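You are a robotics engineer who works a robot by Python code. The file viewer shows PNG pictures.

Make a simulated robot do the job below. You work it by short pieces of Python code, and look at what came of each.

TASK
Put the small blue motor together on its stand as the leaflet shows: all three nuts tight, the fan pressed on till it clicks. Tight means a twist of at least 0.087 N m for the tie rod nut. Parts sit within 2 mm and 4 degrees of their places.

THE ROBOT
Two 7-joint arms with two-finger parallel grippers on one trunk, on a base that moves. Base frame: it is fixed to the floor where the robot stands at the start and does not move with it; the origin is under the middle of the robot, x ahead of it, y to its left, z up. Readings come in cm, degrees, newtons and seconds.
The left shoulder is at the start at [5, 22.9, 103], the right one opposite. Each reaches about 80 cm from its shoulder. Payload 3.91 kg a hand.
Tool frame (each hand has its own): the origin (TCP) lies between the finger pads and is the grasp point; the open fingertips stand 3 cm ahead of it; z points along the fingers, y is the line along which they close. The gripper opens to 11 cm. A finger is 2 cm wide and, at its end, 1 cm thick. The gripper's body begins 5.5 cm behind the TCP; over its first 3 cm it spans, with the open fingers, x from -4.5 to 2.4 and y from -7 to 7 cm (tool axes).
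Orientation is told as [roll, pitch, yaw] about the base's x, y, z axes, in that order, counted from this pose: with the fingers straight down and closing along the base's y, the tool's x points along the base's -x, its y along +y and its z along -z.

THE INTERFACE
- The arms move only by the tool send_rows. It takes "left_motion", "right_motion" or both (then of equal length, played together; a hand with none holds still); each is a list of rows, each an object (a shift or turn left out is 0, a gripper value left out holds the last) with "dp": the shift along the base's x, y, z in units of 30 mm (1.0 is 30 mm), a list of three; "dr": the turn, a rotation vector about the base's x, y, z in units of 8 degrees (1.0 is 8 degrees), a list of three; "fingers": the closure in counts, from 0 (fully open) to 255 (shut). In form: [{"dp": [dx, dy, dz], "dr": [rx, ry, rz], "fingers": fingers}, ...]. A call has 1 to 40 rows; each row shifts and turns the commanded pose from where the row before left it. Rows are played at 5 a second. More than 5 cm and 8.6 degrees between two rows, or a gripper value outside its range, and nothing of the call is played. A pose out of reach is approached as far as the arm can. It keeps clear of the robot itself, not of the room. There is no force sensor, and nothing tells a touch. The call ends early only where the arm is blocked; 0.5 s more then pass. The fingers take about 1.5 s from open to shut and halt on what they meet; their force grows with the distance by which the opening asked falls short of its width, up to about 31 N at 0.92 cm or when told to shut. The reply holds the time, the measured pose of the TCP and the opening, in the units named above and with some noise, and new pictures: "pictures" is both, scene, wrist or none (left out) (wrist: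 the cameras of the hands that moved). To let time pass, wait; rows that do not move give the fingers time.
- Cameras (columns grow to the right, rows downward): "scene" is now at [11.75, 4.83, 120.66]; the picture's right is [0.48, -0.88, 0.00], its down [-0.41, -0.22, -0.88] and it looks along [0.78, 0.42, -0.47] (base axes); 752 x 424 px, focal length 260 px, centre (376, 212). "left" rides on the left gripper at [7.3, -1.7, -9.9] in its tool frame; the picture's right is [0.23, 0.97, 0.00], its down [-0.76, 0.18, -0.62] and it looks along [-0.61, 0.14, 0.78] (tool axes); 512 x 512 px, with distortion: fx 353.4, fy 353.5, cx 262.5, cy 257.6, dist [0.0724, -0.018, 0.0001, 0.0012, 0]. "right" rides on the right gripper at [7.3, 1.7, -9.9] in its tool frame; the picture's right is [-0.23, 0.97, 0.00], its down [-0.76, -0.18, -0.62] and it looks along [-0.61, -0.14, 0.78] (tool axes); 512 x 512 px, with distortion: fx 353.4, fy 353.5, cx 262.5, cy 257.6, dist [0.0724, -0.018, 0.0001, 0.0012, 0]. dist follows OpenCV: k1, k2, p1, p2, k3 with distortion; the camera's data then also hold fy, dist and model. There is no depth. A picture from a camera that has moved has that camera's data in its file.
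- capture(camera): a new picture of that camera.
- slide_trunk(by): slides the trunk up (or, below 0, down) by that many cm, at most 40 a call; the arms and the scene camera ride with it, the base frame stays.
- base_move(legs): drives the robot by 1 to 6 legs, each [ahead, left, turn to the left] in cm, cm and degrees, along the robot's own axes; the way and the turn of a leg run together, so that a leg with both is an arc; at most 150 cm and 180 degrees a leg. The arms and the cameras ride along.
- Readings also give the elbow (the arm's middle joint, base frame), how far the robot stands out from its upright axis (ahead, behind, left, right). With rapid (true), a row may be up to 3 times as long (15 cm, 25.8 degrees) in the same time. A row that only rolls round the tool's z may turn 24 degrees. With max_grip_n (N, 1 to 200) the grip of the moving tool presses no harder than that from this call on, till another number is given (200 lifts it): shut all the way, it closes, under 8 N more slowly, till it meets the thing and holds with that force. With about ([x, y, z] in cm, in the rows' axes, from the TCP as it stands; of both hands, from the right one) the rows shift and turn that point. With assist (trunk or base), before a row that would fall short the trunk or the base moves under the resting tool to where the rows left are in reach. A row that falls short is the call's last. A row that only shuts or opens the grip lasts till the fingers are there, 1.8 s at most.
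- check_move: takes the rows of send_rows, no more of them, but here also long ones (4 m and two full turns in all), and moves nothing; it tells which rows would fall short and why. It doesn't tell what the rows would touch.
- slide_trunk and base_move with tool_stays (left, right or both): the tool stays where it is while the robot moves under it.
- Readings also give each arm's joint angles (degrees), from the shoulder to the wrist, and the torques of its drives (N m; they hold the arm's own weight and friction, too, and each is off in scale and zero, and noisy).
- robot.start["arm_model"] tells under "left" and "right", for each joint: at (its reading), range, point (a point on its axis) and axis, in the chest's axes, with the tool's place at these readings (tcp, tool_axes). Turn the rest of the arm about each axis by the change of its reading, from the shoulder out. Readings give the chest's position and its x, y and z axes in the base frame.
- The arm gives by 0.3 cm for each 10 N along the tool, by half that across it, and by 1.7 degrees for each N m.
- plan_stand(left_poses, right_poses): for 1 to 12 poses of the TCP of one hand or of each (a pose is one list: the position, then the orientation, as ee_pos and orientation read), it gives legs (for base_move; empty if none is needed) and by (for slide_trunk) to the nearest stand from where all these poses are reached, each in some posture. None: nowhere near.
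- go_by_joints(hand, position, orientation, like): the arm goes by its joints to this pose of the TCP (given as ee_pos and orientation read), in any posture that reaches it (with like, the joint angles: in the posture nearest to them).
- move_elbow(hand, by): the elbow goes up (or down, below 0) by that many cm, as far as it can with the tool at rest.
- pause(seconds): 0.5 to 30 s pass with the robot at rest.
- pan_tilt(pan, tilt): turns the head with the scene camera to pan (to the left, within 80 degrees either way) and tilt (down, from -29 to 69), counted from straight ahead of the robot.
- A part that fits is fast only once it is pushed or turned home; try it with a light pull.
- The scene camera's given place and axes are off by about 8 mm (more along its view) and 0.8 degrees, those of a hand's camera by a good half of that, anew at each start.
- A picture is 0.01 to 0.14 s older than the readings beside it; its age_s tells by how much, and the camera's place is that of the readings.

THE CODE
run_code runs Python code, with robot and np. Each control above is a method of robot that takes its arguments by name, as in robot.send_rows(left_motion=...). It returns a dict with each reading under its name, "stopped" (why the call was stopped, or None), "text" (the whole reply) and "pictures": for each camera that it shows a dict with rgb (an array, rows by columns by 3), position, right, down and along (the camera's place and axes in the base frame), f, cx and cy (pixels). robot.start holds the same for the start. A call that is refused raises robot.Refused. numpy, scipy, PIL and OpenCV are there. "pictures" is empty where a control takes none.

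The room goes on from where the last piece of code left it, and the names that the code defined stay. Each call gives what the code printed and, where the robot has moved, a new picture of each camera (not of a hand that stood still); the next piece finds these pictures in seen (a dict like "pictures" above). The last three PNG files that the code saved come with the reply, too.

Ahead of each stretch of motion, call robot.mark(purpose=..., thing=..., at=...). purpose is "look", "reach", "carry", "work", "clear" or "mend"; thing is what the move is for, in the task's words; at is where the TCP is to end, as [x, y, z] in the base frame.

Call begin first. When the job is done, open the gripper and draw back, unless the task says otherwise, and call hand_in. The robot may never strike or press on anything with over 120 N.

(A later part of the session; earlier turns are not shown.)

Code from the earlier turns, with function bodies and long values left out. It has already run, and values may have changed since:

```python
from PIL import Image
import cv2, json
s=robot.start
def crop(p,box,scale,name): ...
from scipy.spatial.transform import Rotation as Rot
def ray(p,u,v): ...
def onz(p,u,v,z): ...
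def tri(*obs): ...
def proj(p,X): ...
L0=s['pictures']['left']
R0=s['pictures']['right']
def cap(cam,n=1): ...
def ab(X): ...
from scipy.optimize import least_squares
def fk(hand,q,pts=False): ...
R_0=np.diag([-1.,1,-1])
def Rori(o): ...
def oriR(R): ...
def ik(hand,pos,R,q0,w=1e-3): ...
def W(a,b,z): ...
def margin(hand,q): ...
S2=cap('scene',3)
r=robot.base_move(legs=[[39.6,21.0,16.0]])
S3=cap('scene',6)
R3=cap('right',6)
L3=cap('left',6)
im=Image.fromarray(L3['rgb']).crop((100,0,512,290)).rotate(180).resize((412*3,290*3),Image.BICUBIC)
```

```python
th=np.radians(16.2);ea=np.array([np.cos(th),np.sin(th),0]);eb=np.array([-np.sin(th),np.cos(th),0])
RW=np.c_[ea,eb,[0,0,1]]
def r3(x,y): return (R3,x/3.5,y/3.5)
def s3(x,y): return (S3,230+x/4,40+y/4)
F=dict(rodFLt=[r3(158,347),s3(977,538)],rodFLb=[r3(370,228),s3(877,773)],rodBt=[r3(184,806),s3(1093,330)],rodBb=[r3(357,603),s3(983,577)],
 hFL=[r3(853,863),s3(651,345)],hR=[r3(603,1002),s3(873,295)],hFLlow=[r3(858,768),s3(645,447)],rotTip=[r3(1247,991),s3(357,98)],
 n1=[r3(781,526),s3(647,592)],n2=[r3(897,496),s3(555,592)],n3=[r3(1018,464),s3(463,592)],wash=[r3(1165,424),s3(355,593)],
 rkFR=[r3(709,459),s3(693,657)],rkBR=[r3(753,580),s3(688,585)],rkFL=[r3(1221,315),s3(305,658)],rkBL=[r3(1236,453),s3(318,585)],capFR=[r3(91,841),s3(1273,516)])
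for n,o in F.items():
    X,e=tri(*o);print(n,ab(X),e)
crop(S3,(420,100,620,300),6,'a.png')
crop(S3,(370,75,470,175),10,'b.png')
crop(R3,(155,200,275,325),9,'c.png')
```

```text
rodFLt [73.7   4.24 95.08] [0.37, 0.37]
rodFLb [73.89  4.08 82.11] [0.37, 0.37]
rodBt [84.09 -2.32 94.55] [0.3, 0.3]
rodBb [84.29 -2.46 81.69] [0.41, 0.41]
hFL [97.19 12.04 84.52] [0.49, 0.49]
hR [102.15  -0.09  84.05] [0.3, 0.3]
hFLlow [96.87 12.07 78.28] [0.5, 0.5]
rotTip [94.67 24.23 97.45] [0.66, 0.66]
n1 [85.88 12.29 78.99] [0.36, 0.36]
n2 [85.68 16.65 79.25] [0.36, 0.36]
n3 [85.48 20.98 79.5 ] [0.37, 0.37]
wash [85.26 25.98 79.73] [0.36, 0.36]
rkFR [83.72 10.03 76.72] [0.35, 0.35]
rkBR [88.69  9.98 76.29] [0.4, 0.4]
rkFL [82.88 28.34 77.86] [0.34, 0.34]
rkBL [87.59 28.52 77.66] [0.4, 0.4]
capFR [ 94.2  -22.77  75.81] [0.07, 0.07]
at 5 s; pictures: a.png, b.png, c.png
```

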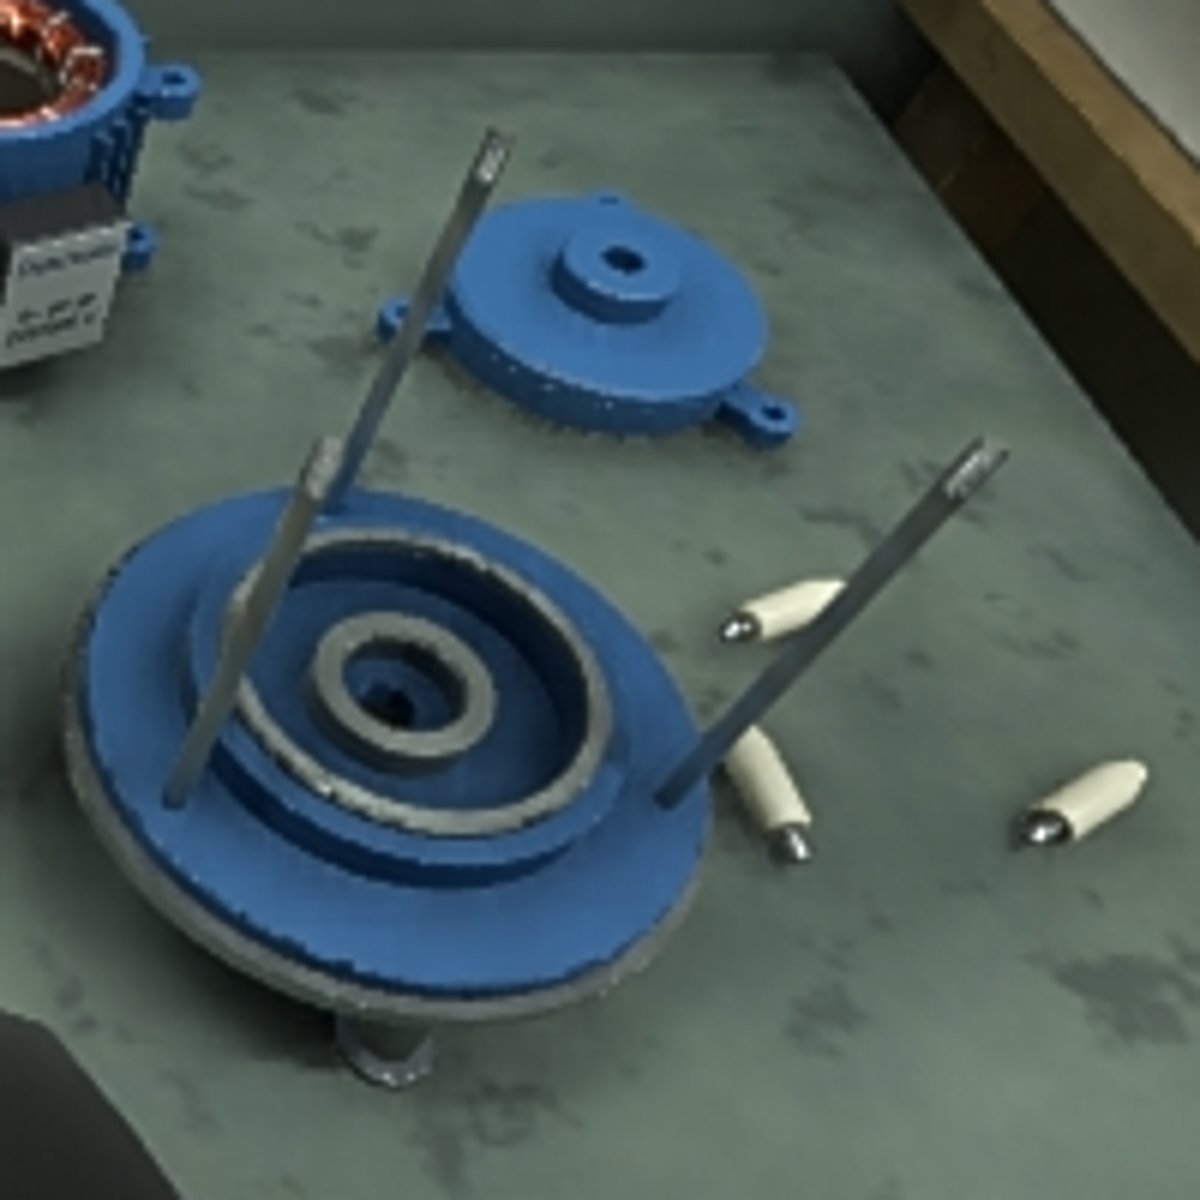

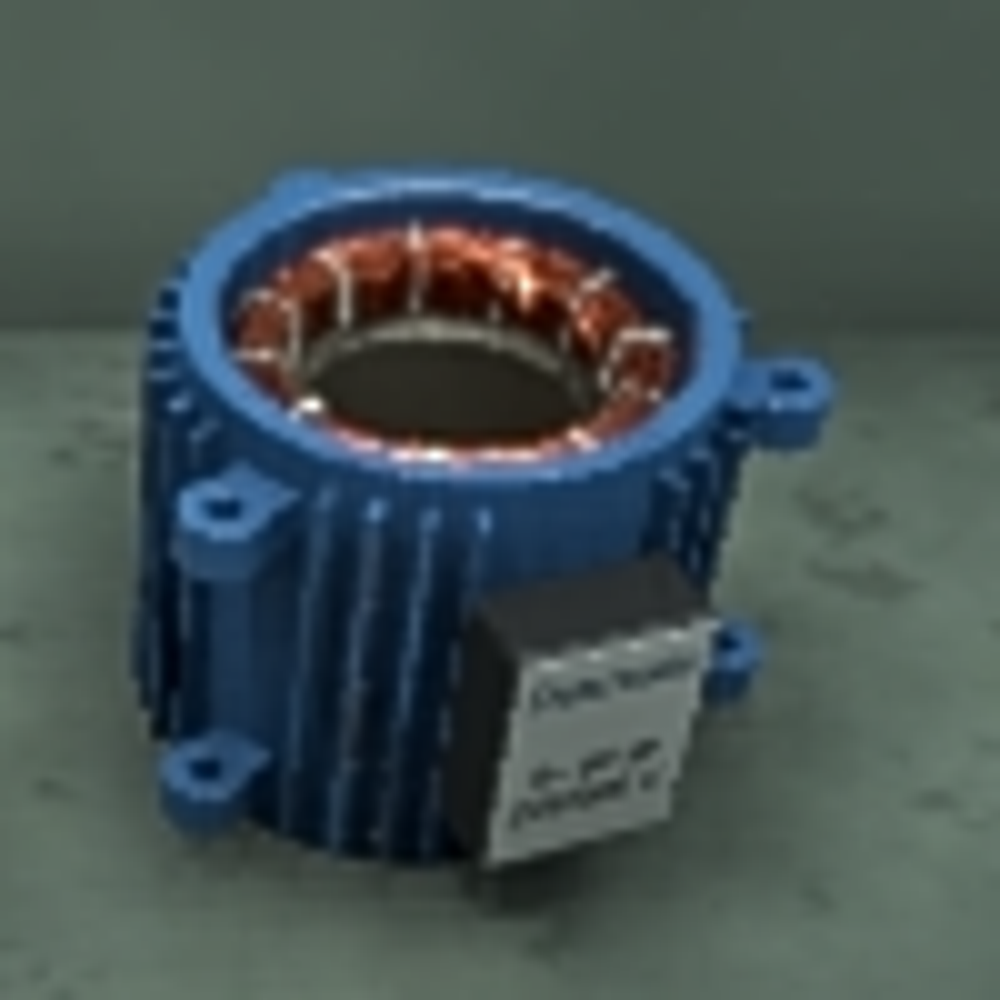

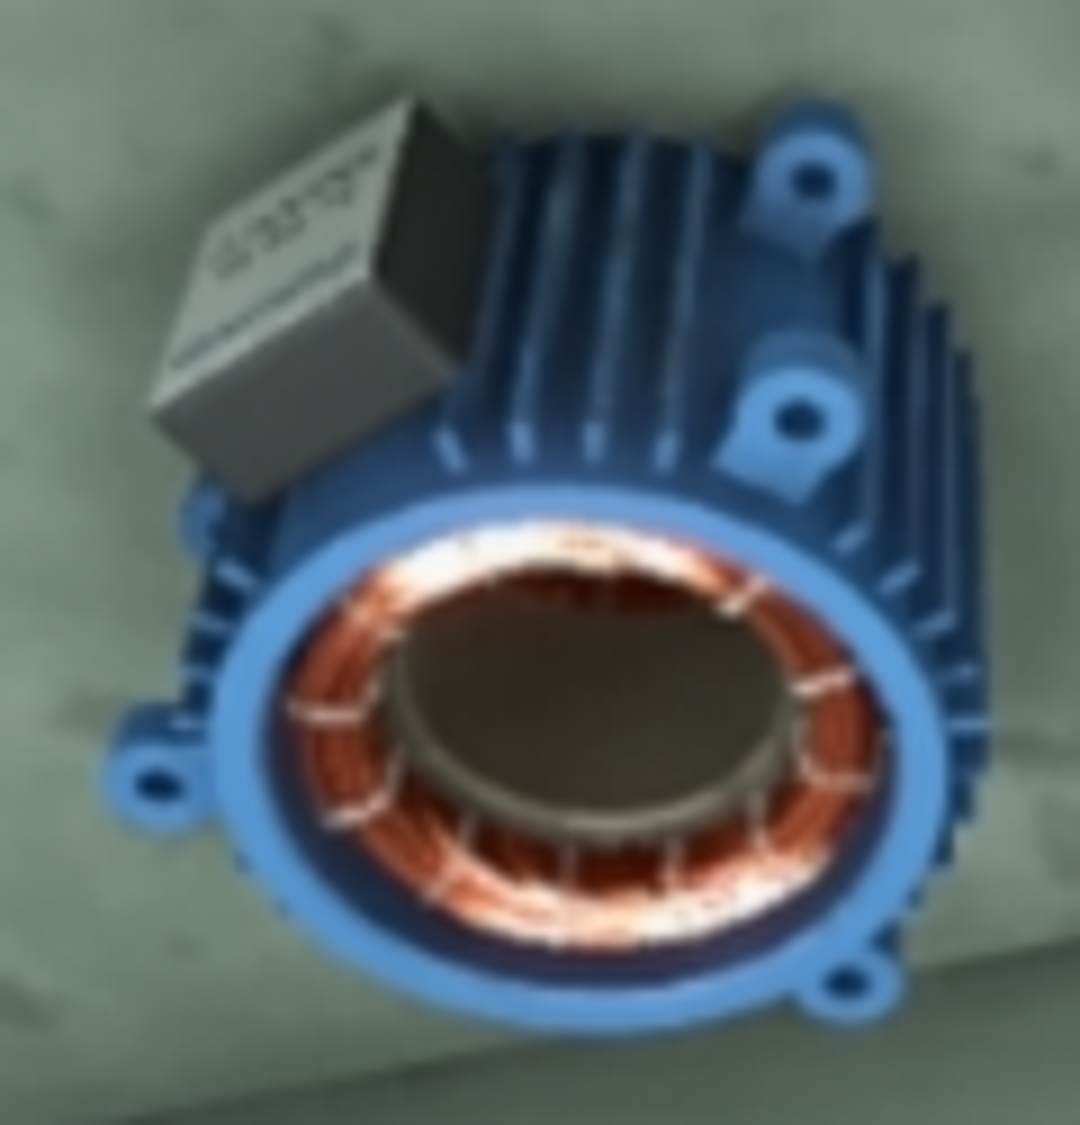

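```python
rs=[robot.capture(camera='right') for i in range(12)]
print(rs[0].keys())
np.set_printoptions(precision=3,suppress=True,linewidth=160)
P=np.array([q['pictures']['right']['position'] for q in rs]);print(P.mean(0),P.std(0))
P=np.array([q['pictures']['right']['along'] for q in rs]);print(P.mean(0),P.std(0))
for k in rs[0]:
    if k.startswith('right_') or k.startswith('chest p'):
        P=np.array([q[k] for q in rs]);print(k,P.mean(0),P.std(0))
print(rs[0]['text'])
g=lambda p,gm=0.6:(255*(p['rgb']/255.)**gm).astype(np.uint8)
crop(g(R3),(0,190,180,400),5,'a.png')
crop(g(R3),(372,130,512,330),5,'b.png')
```

```text
dict_keys(['stopped', 'text', 'taken', 'pictures'])
[ 61.25  40.07 122.41] [0. 0. 0.]
[ 0.622  0.033 -0.782] [0. 0. 0.]
taken
at 5 s; pictures: a.png, b.png
```

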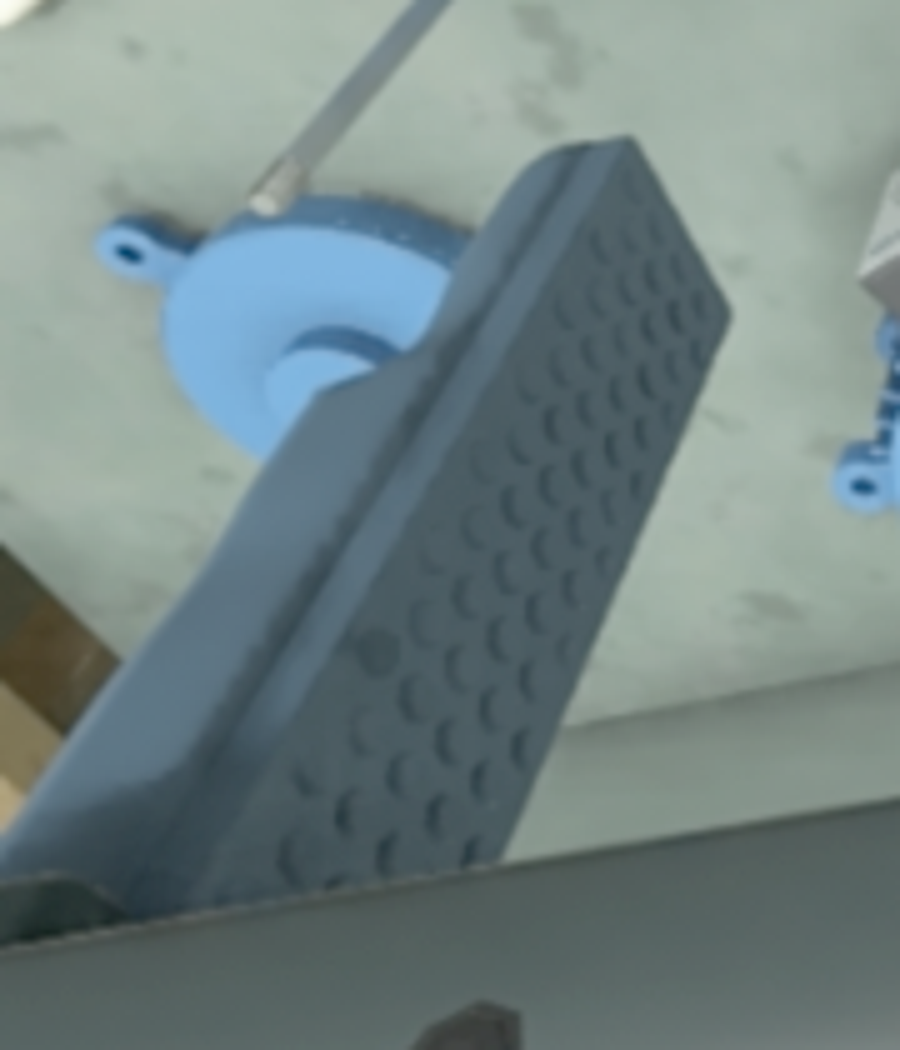

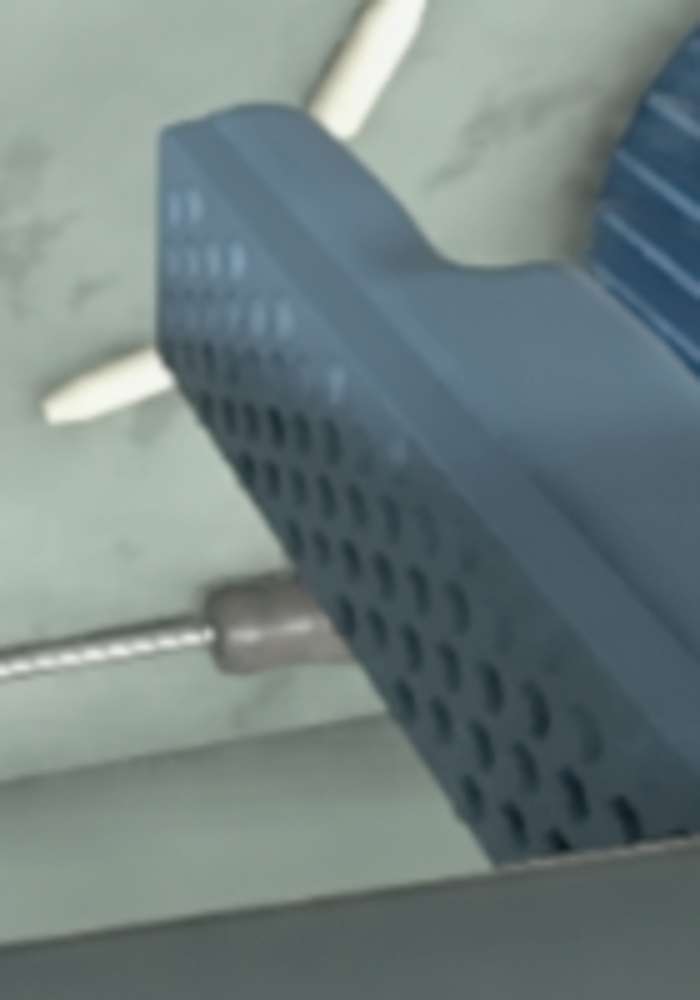

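```python
def camR(p): 
    M=np.c_[p['right'],p['down'],p['along']];U,_,Vt=np.linalg.svd(M);return U@Vt
for nm,p,rr,h in (('R0',R0,s,'right'),('R3',R3,r,'right'),('L0',L0,s,'left'),('L3',L3,r,'left')):
    Rt=Rori(rr[h+'_orientation']);print(nm,Rt.T@(p['position']-np.array(rr[h+'_ee_pos'])),(Rt.T@camR(p)).T.ravel())
Rt=Rori(r['right_orientation']);T=np.array(r['right_ee_pos'])
print(proj(R3,[T+Rt@np.array(x) for x in ([1,-5.5,3],[-1,-5.5,3],[1,5.5,3],[-1,5.5,3])]))
Rt=Rori(r['left_orientation']);T=np.array(r['left_ee_pos'])
print(proj(L3,[T+Rt@np.array(x) for x in ([1,-5.5,3],[-1,-5.5,3],[1,5.5,3],[-1,5.5,3])]))
crop(g(L3),(0,140,140,340),5,'a.png')
crop(g(L3),(340,200,512,400),5,'b.png')
```

```text
R0 [ 7.35   1.677 -9.937] [-0.224  0.975  0.001 -0.761 -0.174 -0.625 -0.609 -0.14   0.781]
R3 [ 7.244  1.768 -9.87 ] [-0.227  0.974 -0.001 -0.762 -0.178 -0.623 -0.607 -0.14   0.782]
L0 [  7.353  -1.96  -10.003] [ 0.228  0.974 -0.    -0.763  0.179 -0.622 -0.605  0.142  0.783]
L3 [ 7.404 -1.707 -9.903] [ 0.225  0.974  0.    -0.763  0.177 -0.621 -0.605  0.14   0.784]
[[126.291 210.207]
 [147.027 247.623]
 [398.288 151.705]
 [397.604 198.39 ]]
[[125.746 156.451]
 [126.494 202.328]
 [395.606 213.419]
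 [375.291 250.433]]
at 5 s; pictures: a.png, b.png
```

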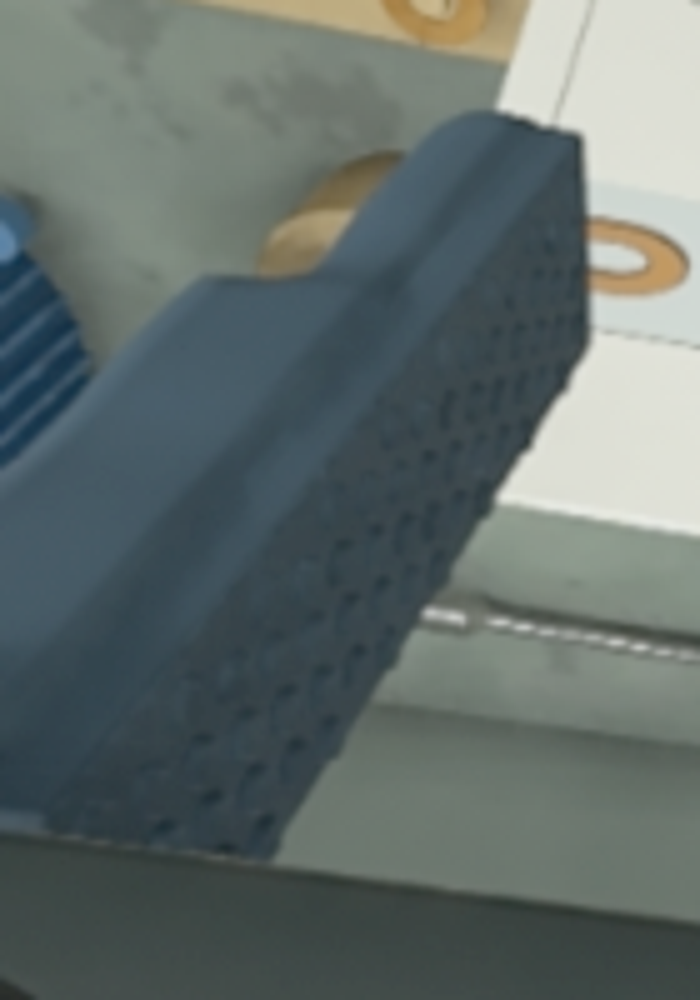

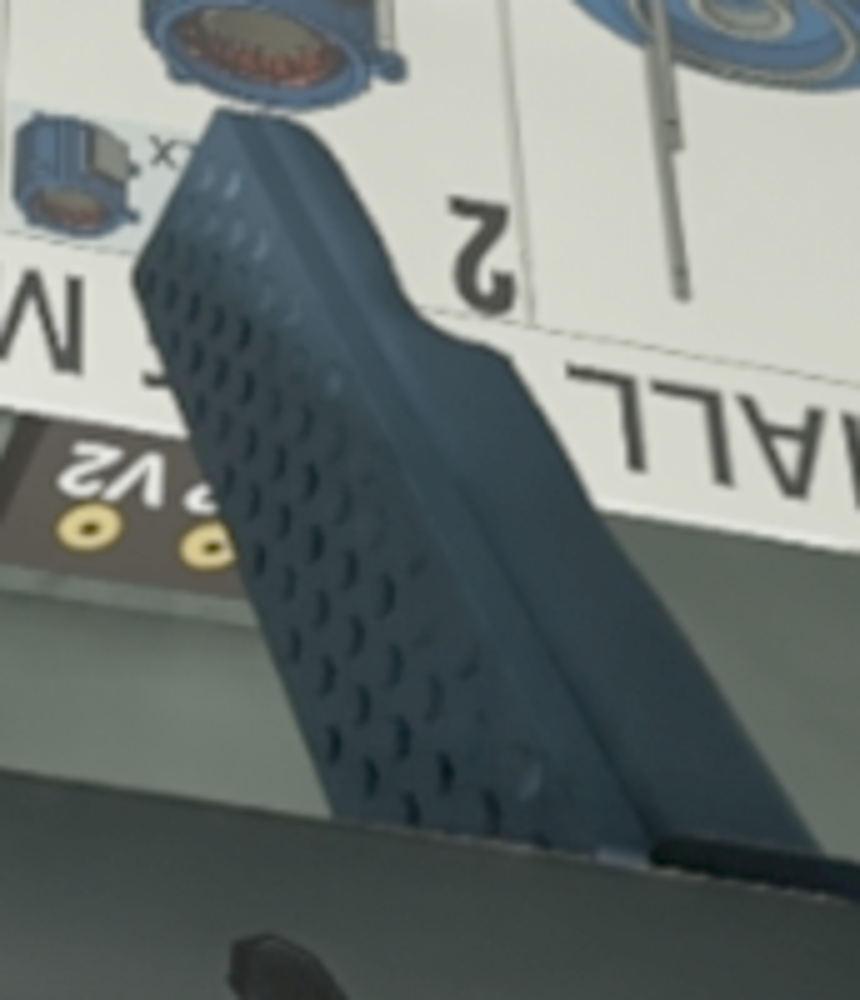

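```python
for a,b in ((S2,L0),(S3,L3),(S2,R0),(S3,R3)):
    print(camR(a).T@(b['position']-a['position']),Rot.from_matrix(camR(a).T@camR(b)).as_rotvec(degrees=True))
for k in ('scene','left','right'):
    print(k,seen[k]['position'],seen[k]['along'] if k in seen else None) if k in seen else None
print(S3['position'],r['pictures']['scene']['position'],L3['position'],R3['position'])
```

```text
[-29.342 -14.726  -4.261] [-11.863  -3.761 169.032]
[-29.446 -14.689  -4.248] [-11.781  -3.666 169.046]
[ -6.305 -17.065   4.952] [ -11.761    3.787 -169.249]
[ -6.415 -17.114   5.113] [ -11.657    3.75  -169.167]
scene [ 46.83  29.25 116.48] [ 0.565  0.163 -0.809]
left [ 47.71  60.14 128.56] [ 0.543  0.304 -0.783]
right [ 61.25  40.07 122.41] [ 0.622  0.034 -0.782]
[ 46.83  29.25 116.48] [ 46.83  29.25 116.48] [ 47.71  60.14 128.56] [ 61.25  40.07 122.41]
at 5 s; pictures: none, as the robot has not moved
```

```python
robot.mark(purpose="reach",thing="housing",at=[68.7,40.4,112.5])
r=robot.slide_trunk(by=16,tool_stays='both')
print(r['text'])
S4=cap('scene',6);R4=cap('right',6);L4=cap('left',6)
print(S4['position'],R4['position'],L4['position'])
```

```text
time: 8.2
left_ee_pos: [54.22, 63.95, 118.6]
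left_orientation: [0.0, 0.0, 16.2]
left_opening: 11.0
left_joint angles: [4.8, 113.0, 26.6, 127.9, -52.2, 98.2, -134.6]
left_joint torques: [4.74, 7.84, 4.42, -3.44, 0.1, 0.07, -0.04]
left_elbow: [28.1, 77.26, 132.11]
right_ee_pos: [68.81, 40.4, 112.42]
right_orientation: [0.0, 0.0, 16.1]
right_opening: 10.99
right_joint angles: [101.9, 7.3, -79.1, 99.3, -76.1, 100.1, -85.6]
right_joint torques: [12.88, 1.04, 6.17, -2.24, 0.14, 0.13, 0.05]
right_elbow: [77.36, 12.12, 125.84]
trunk travel left (down, up): [-41.0, 9.3]
robot x, y, heading: [36.15, 26.01, 16.2]
stands out: [41.3, 29.5, 58.4, 30.2]
chest position: [36.45, 26.31, 118.98]
chest axes: [[0.9609, 0.2769, 0.0001], [-0.2769, 0.9609, 0.0], [-0.0001, 0.0, 1.0]]
head pan, tilt: [0.0, 54.0]
[ 46.9   29.32 132.45] [ 61.31  39.99 122.37] [ 47.83  60.31 128.39]
at 8 s; pictures: scene
```

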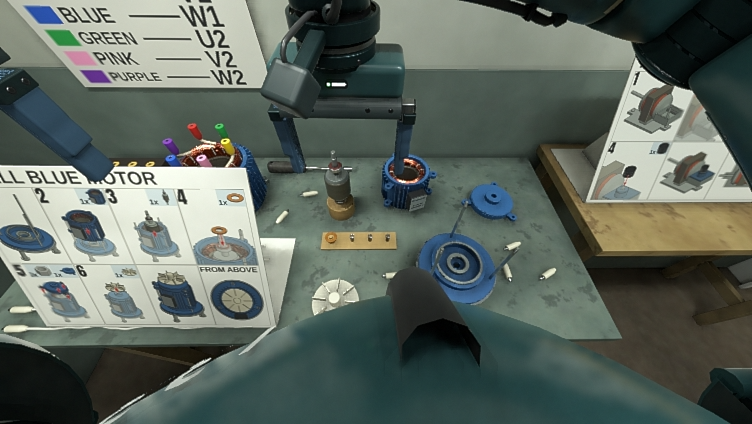

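```python
def gray(p): return cv2.cvtColor(p['rgb'],cv2.COLOR_RGB2GRAY)
def lk(pa,pb,pts):
    q,st,er=cv2.calcOpticalFlowPyrLK(gray(pa),gray(pb),np.float32(pts).reshape(-1,1,2),None,winSize=(21,21),maxLevel=2,criteria=(3,50,0.001))
    return q.reshape(-1,2)
pts=np.array([[223,150],[256,142],[291,132],[333,121],[203,131],[349,90],[190,68],[245,247],[172,286],[26,240]],float)
q=lk(R3,R4,pts)
pr=np.array([proj(R4,onz(R3,u,v,79))[0] for u,v in pts])
print(np.c_[q-pts,pr-pts])
pts=np.array([[48,129],[14,123],[87,140],[60,20],[210,38],[290,65],[390,75],[290,160]],float)
q=lk(L3,L4,pts)
pr=np.array([proj(L4,onz(L3,u,v,80))[0] for u,v in pts])
print(np.c_[q-pts,pr-pts])
```

```text
[[-0.584 -0.313  1.332  0.48 ]
 [-0.504 -0.411  1.357  0.44 ]
 [-0.536 -0.514  1.403  0.393]
 [-0.482 -0.451  1.48   0.332]
 [-0.682 -0.371  1.354  0.499]
 [-0.422 -0.599  1.538  0.282]
 [-0.965 -0.617  1.439  0.528]
 [-0.58   0.042  1.239  0.537]
 [-0.732  0.143  1.166  0.598]
 [-1.087 -0.023  1.398  0.633]]
[[-0.929 -0.397 -1.535 -1.287]
 [-1.024 -0.516 -1.734 -1.32 ]
 [-0.709 -0.326 -1.292 -1.218]
 [-0.788 -0.811 -1.912 -2.268]
 [-0.423 -0.874 -0.858 -2.178]
 [-0.292 -0.791 -0.27  -1.959]
 [-0.074 -0.81   0.435 -1.939]
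 [-0.322  0.103 -0.171 -1.151]]
at 8 s; pictures: none, as the robot has not moved
```

```python
from scipy.spatial.transform import Slerp
def Rz(d): return Rot.from_euler('z',d,degrees=True).as_matrix()
def Rtool(psi,ra=0,rb=0):  # tool rotation in the bench (ab) frame
    return Rot.from_rotvec([ra,rb,0],degrees=True).as_matrix()@Rz(psi)@R_0
MOUNT={}
for h,prs in (('right',[(R0,s)]),('left',[(L0,s)])):
    sg=1 if h=='right' else -1
    Rc=np.array([[-0.2262*sg,0.9741,0],[-0.7615,-0.1768*sg,-0.6235],[-0.6073,-0.141*sg,0.7818]]).T
    U,_,Vt=np.linalg.svd(Rc);MOUNT[h]=(np.array([7.33,1.7*sg,-9.93]),U@Vt)
def meas(r,h): return RW.T@np.array(r[h+'_ee_pos']),RW.T@Rori(r[h+'_orientation'])
def psi_of(R): return Rot.from_matrix(R@R_0).as_euler('xyz',degrees=True)
cmd={'right':[RW.T@np.array([68.73,40.37,112.5]),Rtool(-0.05)],'left':[RW.T@np.array([54.3,63.92,118.6]),Rtool(0.0)]}
fing={'right':0,'left':0}
def cnt(w): return float(np.clip(255*(1-w/11.0),0,255))
def path(h,wps,v=3.5,w=7.5,n=None,ramp=2.5):
    """wps: list of (pos,R,fingers or None); smooth blended path as absolute poses"""
    P=[cmd[h][0]]+[np.array(x[0],float) for x in wps];Rs=[cmd[h][1]]+[x[1] for x in wps]
    Fg=[fing[h]]
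    for x in wps: Fg.append(x[2] if len(x)>2 and x[2] is not None else Fg[-1])
    seg=[max(np.linalg.norm(P[i+1]-P[i])/v,np.degrees(Rot.from_matrix(Rs[i+1]@Rs[i].T).magnitude())/w,1e-3) for i in range(len(wps))]
    tk=np.r_[0,np.cumsum(seg)];T=tk[-1]
    rp=min(ramp,max(T,1e-3))
    N=n or max(1,int(np.ceil(T+rp-0.2)))
    tt=np.linspace(0,N,N*50+1);rr=min(ramp,N/2)
    vel=np.minimum(1,np.minimum(tt,N-tt)/rr+1e-9);ss=np.r_[0,np.cumsum((vel[1:]+vel[:-1])/2)];ss=ss/ss[-1]*T
    sl=Slerp(tk,Rot.from_matrix(Rs));out=[]
    for k in range(1,N+1):
        t=min(ss[k*50],T)
        out.append((np.array([np.interp(t,tk,[p[j] for p in P]) for j in range(3)]),sl([t]).as_matrix()[0],float(np.interp(t,tk,Fg))))
    return out
def rows_of(h,poses):
    p,R=cmd[h];rows=[];f0=fing[h]
    for q,Q,f in poses:
        row={'dp':[float(x) for x in RW@(q-p)/3.0],'dr':[float(x) for x in RW@Rot.from_matrix(Q@R.T).as_rotvec(degrees=True)/8.0]}
        if f is not None and abs(f-f0)>1e-6: row['fingers']=int(round(f));f0=f
        rows.append(row);p,R=q,Q
    return rows
last={}
def report(r,hs):
    for h in hs:
        p,R=meas(r,h)
        print(h,'ab',p.round(2),'ori',psi_of(R).round(1),'err',(p-cmd[h][0]).round(2),Rot.from_matrix(R@cmd[h][1].T).as_rotvec(degrees=True).round(1),'open',r[h+'_opening'],'\n   q',r[h+'_joint angles'],'tq',r[h+'_joint torques'],'elbow',(RW.T@np.array(r[h+'_elbow'])).round(0))
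    print('t',r['time'],'stopped',r['stopped'],'chest',(RW.T@np.array(r['chest position'])).round(1))
def play(quiet=False,**kw):
    hs=[h for h in ('left','right') if h in kw];extra={k:v for k,v in kw.items() if k not in hs}
    N=max(len(kw[h]) for h in hs);L={h:list(kw[h])+[kw[h][-1]]*(N-len(kw[h])) for h in hs}
    for i in range(0,N,40):
        r=robot.send_rows(**{h+'_motion':rows_of(h,L[h][i:i+40]) for h in hs},**extra)
        for h in hs:
            q,Q,f=L[h][min(i+40,N)-1];cmd[h]=[q,Q]
            if f is not None: fing[h]=f
        last['r']=r
        if r['stopped']: print('STOPPED',r['text']);break
    if not quiet: report(r,hs)
    return r
def check(h,poses):
    r=robot.check_move(**{h+'_motion':rows_of(h,poses[:40])});print(r['text'])
def mark(purpose,thing,p): robot.mark(purpose=purpose,thing=thing,at=[round(float(x),1) for x in RW@np.array(p,float)])
def simcam(h,pos,R):
    c,Rc=MOUNT[h];Rw=R@Rc;d=dict(R3);d.update(position=pos+R@c,right=Rw[:,0],down=Rw[:,1],along=Rw[:,2]);return d
pts=dict(FL=(73.8,4.2,95),FR=(73.4,-8.2,95),B=(84.2,-2.4,95),c=(77.2,-2.1,84),hous=(103,7.3,86),cap=(99,-16,79))
V1=(np.array([83,5,107.]),Rtool(-92))
c=simcam('right',*V1)
for n,x in pts.items(): print(n,proj(c,x))
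check('right',path('right',[V1,((106.5,3,97),Rtool(-128))]))
```

```text
FL [[132.335 177.752]]
FR [[196.505 304.293]]
B [[304.364 224.375]]
c [[225.177 176.851]]
hous [[553.09  -40.087]]
cap [[431.925 215.766]]
every row is in reach
at 8 s; pictures: scene
```

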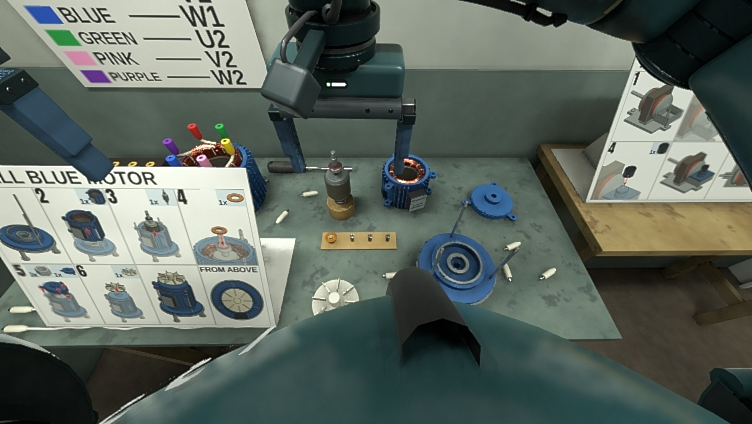

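```python
pts.update(FLb=(73.8,4.2,82),FRb=(73.4,-8.2,82),Bb=(84.2,-2.4,82),hFL=(97.2,12,85),hR=(102.1,0,85),hB=(109.6,10,85))
for V in [((76,3,108),-25),((77,4,107),-45),((79,5,107),-60),((99,9,101),-70),((101,9,100),-80)]:
    c=simcam('right',np.array(V[0],float),Rtool(V[1]))
    print(V,{n:tuple(proj(c,x)[0].round().astype(int).tolist()) for n,x in pts.items()})
```

```text
((76, 3, 108), -25) {'FL': (256, 81), 'FR': (117, 193), 'B': (272, 248), 'c': (228, 130), 'hous': (437, 262), 'cap': (257, 290), 'FLb': (258, 44), 'FRb': (158, 130), 'Bb': (270, 177), 'hFL': (457, 200), 'hR': (373, 281), 'hB': (477, 279)}
((77, 4, 107), -45) {'FL': (217, 97), 'FR': (138, 242), 'B': (297, 250), 'c': (230, 147), 'hous': (506, 208), 'cap': (317, 289), 'FLb': (232, 54), 'FRb': (172, 169), 'Bb': (288, 176), 'hFL': (507, 132), 'hR': (435, 249), 'hB': (568, 213)}
((79, 5, 107), -60) {'FL': (175, 117), 'FR': (149, 268), 'B': (299, 244), 'c': (223, 157), 'hous': (536, 146), 'cap': (354, 275), 'FLb': (203, 69), 'FRb': (178, 191), 'Bb': (289, 170), 'hFL': (512, 64), 'hR': (465, 208), 'hB': (619, 132)}
((99, 9, 101), -70) {'FL': (-267, 202), 'FR': (-134, 357), 'B': (9, 311), 'c': (-8, 206), 'hous': (315, 146), 'cap': (239, 300), 'FLb': (-72, 116), 'FRb': (-16, 245), 'Bb': (89, 207), 'hFL': (240, 57), 'hR': (285, 223), 'hB': (416, 113)}
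((101, 9, 100), -80) {'FL': (-238, 285), 'FR': (-92, 406), 'B': (18, 351), 'c': (5, 251), 'hous': (293, 144), 'cap': (257, 307), 'FLb': (-64, 177), 'FRb': (9, 287), 'Bb': (93, 237), 'hFL': (199, 67), 'hR': (281, 226), 'hB': (395, 90)}
at 8 s; pictures: none, as the robot has not moved
```

```python
def toab(p):
    d=dict(p)
    for k in ('position','right','down','along'): d[k]=RW.T@np.array(p[k],float)
    return d
IM={}
for n,p,c in (('R3',R3,'right'),('L3',L3,'left'),('S3',S3,'scene'),('R4',R4,'right'),('L4',L4,'left'),('S4',S4,'scene')):
    IM[n]=toab(p);IM[n]['cam']=c
def snap(name,cam,n=6):
    p=toab(cap(cam,n));p['cam']=cam;IM[name]=p
    if cam!='scene': p['tcp']=meas(last['r'],cam);p['cmd']=(cmd[cam][0].copy(),cmd[cam][1].copy());p['open']=last['r'][cam+'_opening']
    return p
mark('reach','housing',(106,3,84))
play(right=path('right',[((79,4,106.5),Rtool(-58))]))
snap('R5','right')
crop(IM['R5'],(60,0,420,340),3.5,'a.png')
```

```text
right ab [ 79.11   4.12 106.46] ori [  0.    0.2 -58. ] err [ 0.11  0.12 -0.04] [0.2 0.1 0. ] open 10.99 
   q [97.0, 37.8, -84.8, 119.0, -80.5, 95.3, -40.1] tq [11.42, -0.43, 5.25, -1.35, -0.01, 0.02, -0.06] elbow [ 73. -26. 122.]
t 10.9 stopped None chest [ 42.3  15.1 119. ]
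at 11 s; pictures: scene, right, a.png
```

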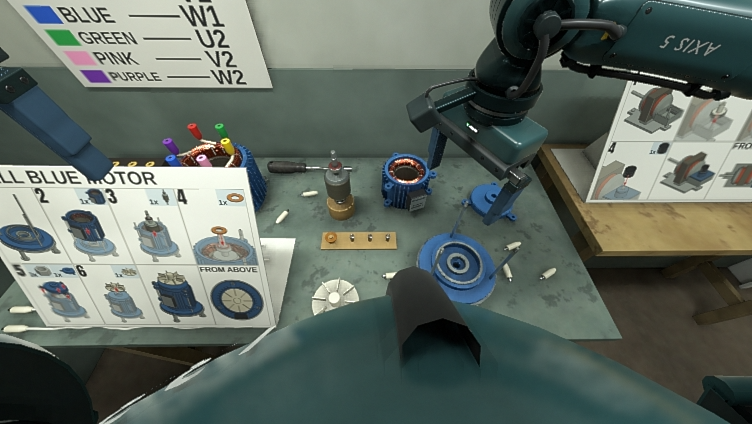

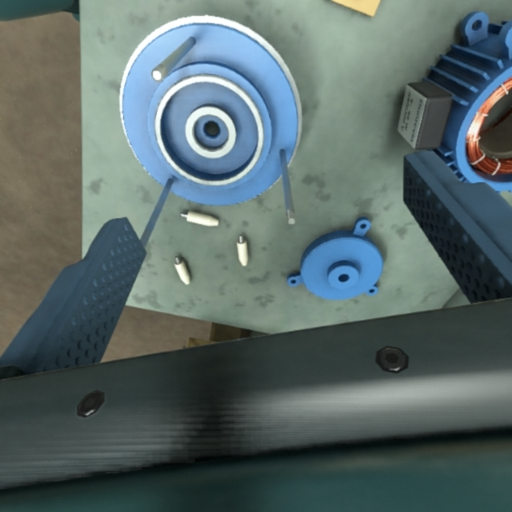

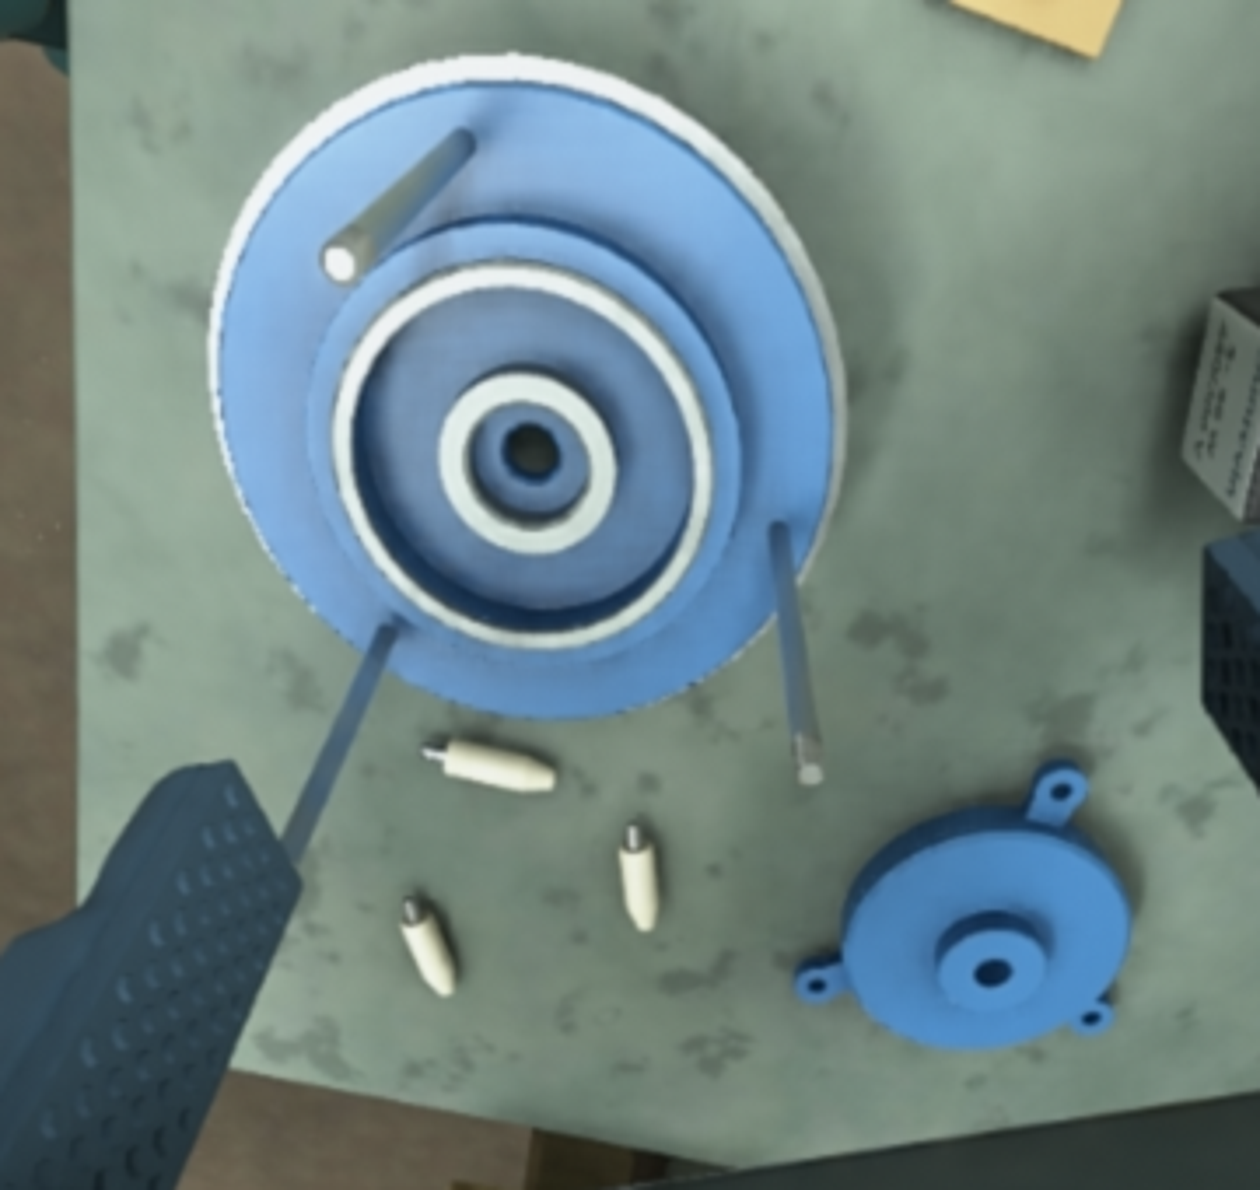

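```python
OBS=[] # (image,point,u,v,sigma)
def add(im,x0,y0,sc,d,sig=0.7):
    for n,(x,y) in d.items(): OBS.append((im,n,x0+x/sc,y0+y/sc,sig))
add('R3',0,0,3.5,dict(FLt=(158,347),FLb=(370,228),Bt=(184,806),Bb=(357,603),hFL=(853,863),hR=(603,1002),hB=(872,1081),hFLl=(858,768),rotTip=(1247,991),n1=(781,526),n2=(897,496),n3=(1018,464),wash=(1165,424),rkFR=(709,459),rkBR=(753,580),rkFL=(1221,315),rkBL=(1236,453),capFR=(91,841),pock=(215,402)))
add('S3',230,40,4,dict(FLt=(977,538),FLb=(877,773),Bt=(1093,330),Bb=(983,577),FRb=(1205,772),hFL=(651,345),hR=(873,295),hFLl=(645,447),rotTip=(357,98),n1=(647,592),n2=(555,592),n3=(463,592),wash=(355,593),rkFR=(693,657),rkBR=(688,585),rkFL=(305,658),rkBL=(318,585),capL=(1026,450),capFR=(1273,516),capB=(1166,373),capC=(1176,412),pock=(1028,696),fan=(362,880)))
add('S3',420,100,6,dict(FRt=(992,446)))
add('R5',60,0,3.5,dict(FLt=(339,263),FLb=(463,141),Bt=(811,773),Bb=(778,528),FRb=(388,634),pock=(528,462),rkFR=(1098,57),capL=(1061,791),capFR=(817,985),capB=(1091,1017),capC=(992,972)))
crop(IM['S4'],(300,135,540,325),5,'a.png')
crop(IM['L3'],(0,0,130,170),6,'b.png')
crop(IM['R5'],(392,0,512,200),5,'c.png')
```

```text
at 11 s; pictures: a.png, b.png, c.png
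```

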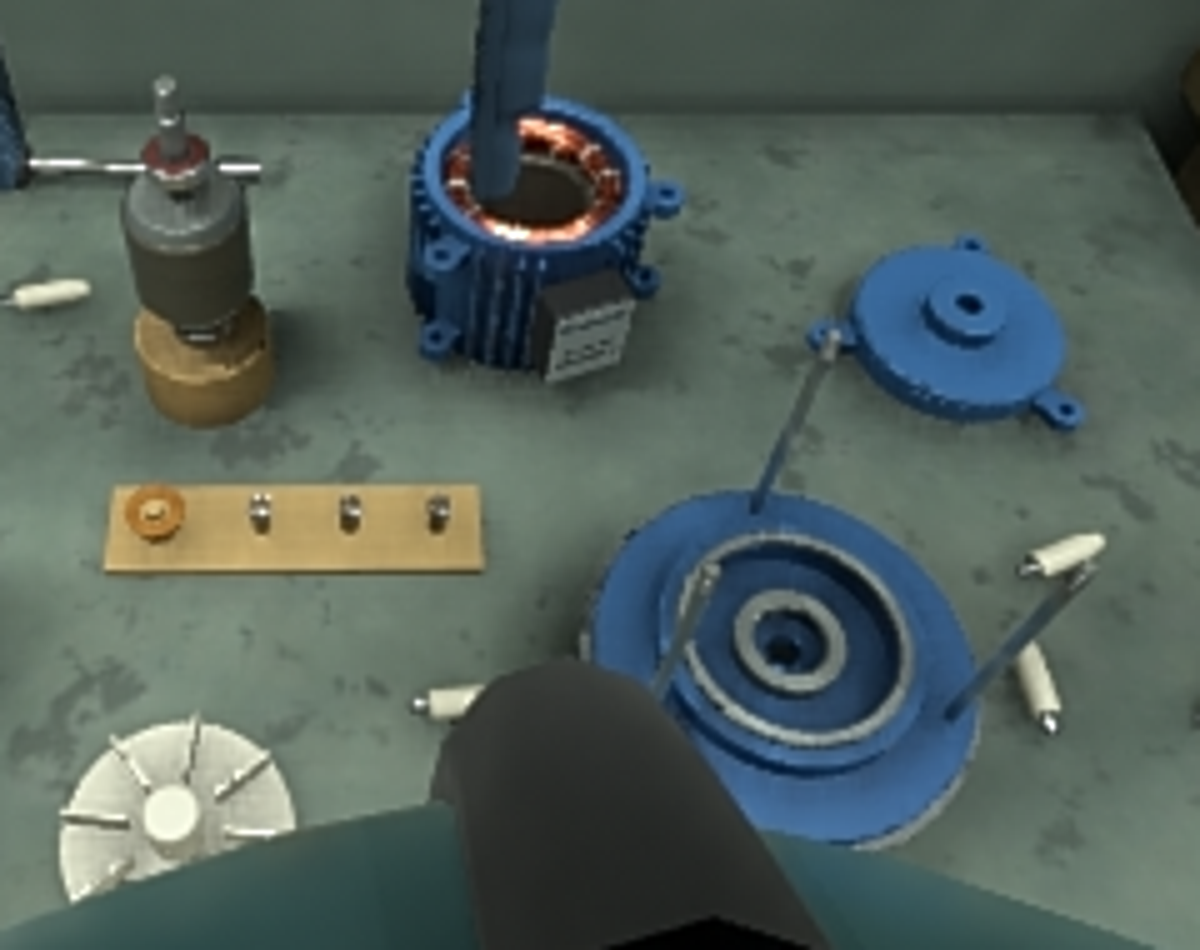

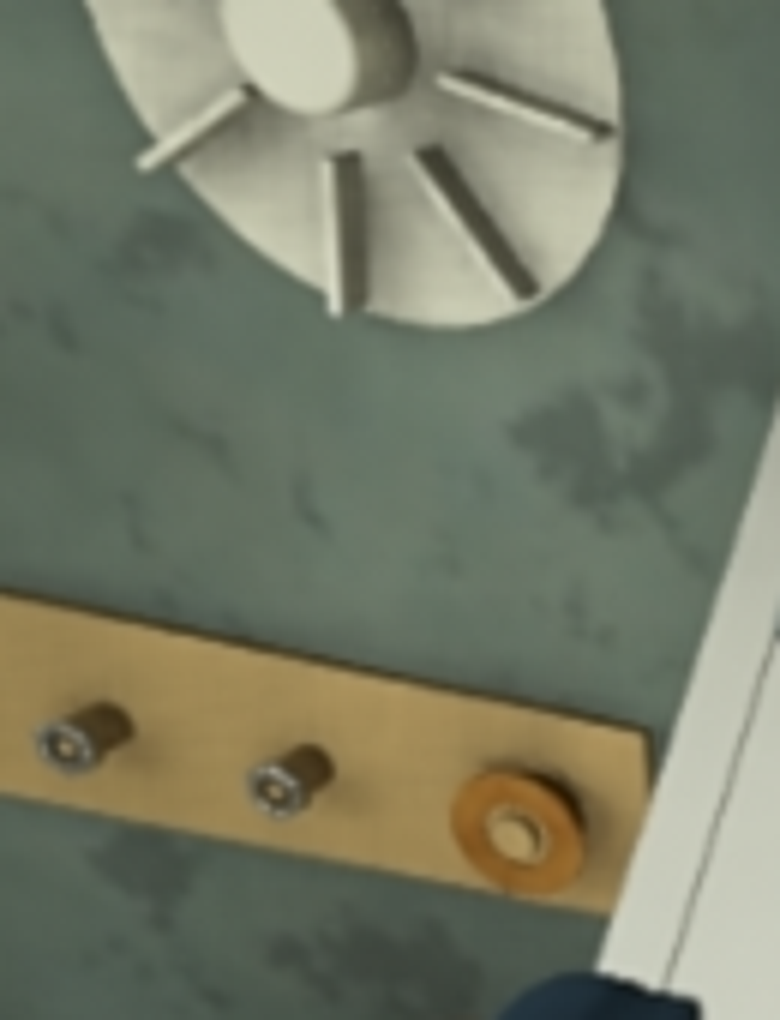

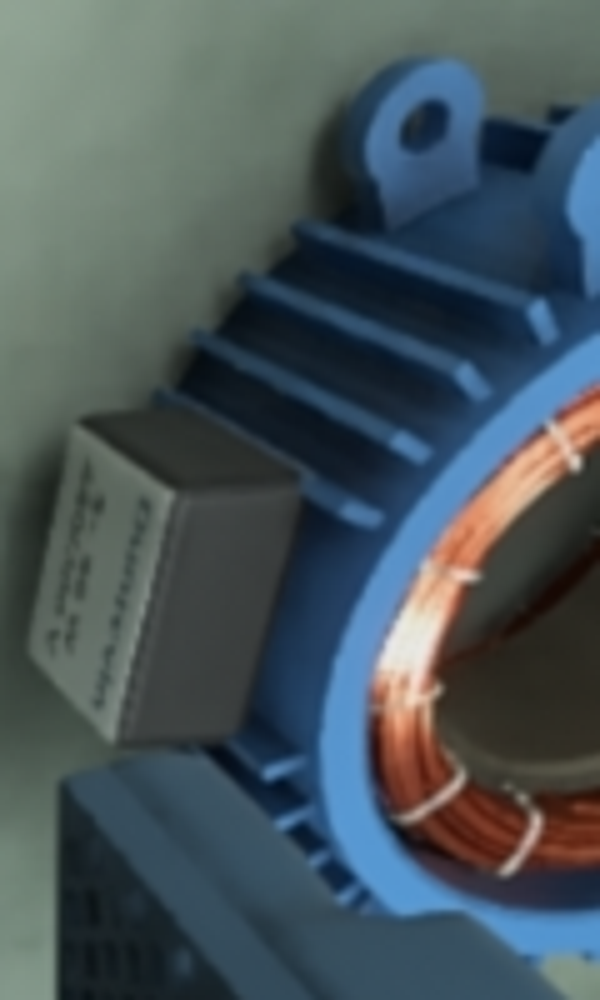

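```python
add('S4',300,135,5,dict(rotTip=(166,84),hFL=(441,254),hR=(667,193),hFLl=(435,337),hRl=(646,278),capC=(968,303),capB=(971,243),capFR=(1067,410),Bt=(835,335),Bb=(757,506),FLt=(711,567),FRt=(1090,566),FRb=(953,713),pock=(789,639),n1=(438,504),n2=(349,504),n3=(260,504),wash=(155,509),rkFR=(484,570),rkBR=(480,486),rkFL=(105,569),rkBL=(113,486),fan=(170,813)))
add('L3',0,0,6,dict(n2=(65,748),n3=(275,792),wash=(513,836),rkFL=(643,735),fan=(288,42)))
add('R5',392,0,5,dict(hFLl=(425,126)))
FING=[('right',[1,-5.5,3],126.4,217.0),('right',[-1,-5.5,3],146.6,252.6),('right',[1,5.5,3],404.2,155.8),('right',[-1,5.5,3],403.6,199.0),
      ('left',[1,-5.5,3],581/5,140+134/5),('left',[-1,-5.5,3],588/5,140+350/5),('left',[1,5.5,3],340+220/5,200+110/5),('left',[-1,5.5,3],340+131/5,200+277/5)]
DIST=np.array(R3['dist'])
def pj(cam,C,Rc,X):
    Y=(np.atleast_2d(X)-C)@Rc;x=Y[:,0]/Y[:,2];y=Y[:,1]/Y[:,2]
    if cam=='scene': return np.c_[376+260.5*x,212+260.5*y]
    k1,k2,p1,p2,k3=DIST;r2=x*x+y*y;f=1+k1*r2+k2*r2*r2
    return np.c_[262.5+353.4*(x*f+2*p1*x*y+p2*(r2+2*x*x)),257.6+353.5*(y*f+p1*(r2+2*y*y)+2*p2*x*y)]
def rv(v): return Rot.from_rotvec(np.radians(v)).as_matrix()
def perturb(C,Rc,d): return C+Rc@d[:3],Rc@rv(d[3:])
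def ba_points(verbose=True):
    ims=sorted({o[0] for o in OBS});cams=['right','left','scene']
    names=sorted({o[1] for o in OBS});names=[n for n in names if sum(o[1]==n for o in OBS)>1]
    X0=np.array([tri(*[(IM[o[0]],o[2],o[3]) for o in OBS if o[1]==n])[0] for n in names])
    ob={i:[o for o in OBS if o[0]==i and o[1] in names] for i in ims}
    def unpack(x): return dict(zip(cams,x[:18].reshape(3,6))),dict(zip(ims,x[18:18+6*len(ims)].reshape(-1,6))),x[18+6*len(ims):-2].reshape(-1,3),x[-2:]
    def f(x):
        m,d,X,fp=unpack(x);res=[]
        for c in cams: res.append(m[c]/(np.r_[.5,.5,.8,.5,.5,.5] if c=='scene' else np.r_[.3,.3,.45,.3,.3,.3]))
        for i in ims:
            p=IM[i];res.append(d[i]/np.r_[.07,.07,.07,.07,.07,.07])
            C,Rc=perturb(*perturb(p['position'],camR(p),d[i]),m[p['cam']])
            uv=pj(p['cam'],C,Rc,X[[names.index(o[1]) for o in ob[i]]])
            res.append(((uv-[o[2:4] for o in ob[i]])/np.array([o[4] for o in ob[i]])[:,None]).ravel())
        for h,Xf,u,v in FING:
            C,Rc=perturb(*MOUNT[h],m[h]);res.append((pj(h,C,Rc,np.array(Xf,float)*[1+fp[0],1,1]+[0,0,fp[1]])[0]-[u,v])/0.7)
        res.append(fp/[.1,.05])
        P=dict(zip(names,X))
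        for a in ('FL','B','FR'): res.append((P[a+'t']-P[a+'b'])[:2]/0.05)
        for a,b in (('FLt','Bt'),('FRt','Bt'),('FLb','Bb'),('FRb','Bb'),('n1','n2'),('n2','n3'),('rkFR','rkBL'),('rkFL','rkBR'),('rkFR','rkBR'),('hFL','hR'),('capL','capFR'),('capB','capL')): res.append([(P[a][2]-P[b][2])/0.05])
        return np.concatenate(res)
    x0=np.r_[np.zeros(18+6*len(ims)),X0.ravel(),0,0]
    r=least_squares(f,x0,loss='soft_l1',f_scale=2);m,d,X,fp=unpack(r.x)
    cov=np.linalg.inv(r.jac.T@r.jac);sd=np.sqrt(np.diag(cov))
    if verbose:
        print('rms',np.sqrt(np.mean(r.fun**2)),'fp',fp)
        for k,c in enumerate(cams): print(c,m[c],sd[6*k:6*k+6])
        for i in ims: print(i,d[i])
        for n,x in zip(names,X): print(n,x.round(2))
    return m,d,dict(zip(names,X))
m,d,PT=ba_points()
```

```text
rms 3.6323306185095956 fp [-0.064 -0.011]
right [ 0.066 -0.144  0.425  0.247 -0.31   0.465] [0.054 0.053 0.053 0.157 0.182 0.126]
left [ 0.398 -0.402 -0.161  0.04  -0.     0.222] [0.063 0.061 0.055 0.189 0.205 0.134]
scene [-1.32  -0.314  0.91   0.438  0.475 -0.894] [0.161 0.204 0.143 0.213 0.199 0.196]
L3 [ 0.009  0.006 -0.012 -0.005 -0.004  0.007]
R3 [-0.092 -0.052 -0.052  0.025 -0.069  0.042]
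R5 [ 0.113 -0.019  0.01   0.005  0.052 -0.035]
S3 [ 0.013 -0.014 -0.019  0.001  0.031 -0.037]
S4 [-0.029  0.008  0.025  0.007 -0.022  0.023]
Bb [82.34  0.23 85.29]
Bt [82.34  0.23 96.76]
FLb [73.14  5.91 85.29]
FLt [73.13  5.91 96.76]
FRb [73.34 -5.77 85.29]
FRt [73.35 -5.76 96.77]
capB [101.09 -15.45  81.24]
capC [ 95.13 -12.86  83.54]
capFR [ 90.5  -17.21  81.22]
capL [94.99 -6.54 81.23]
fan [70.45 23.75 81.93]
hFL [94.28 13.09 87.5 ]
hFLl [93.97 13.13 81.84]
hR [98.34  2.24 87.51]
n1 [84.44 13.15 81.67]
n2 [84.4  17.19 81.66]
n3 [84.34 21.22 81.66]
pock [75.9   0.18 86.22]
rkBL [86.67 28.39 79.24]
rkBR [86.97 11.02 79.27]
rkFL [82.2  28.18 79.3 ]
rkFR [83.47 10.64 79.23]
rotTip [93.06 24.38 98.34]
wash [84.26 25.93 81.49]
at 11 s; pictures: none, as the robot has not moved
```

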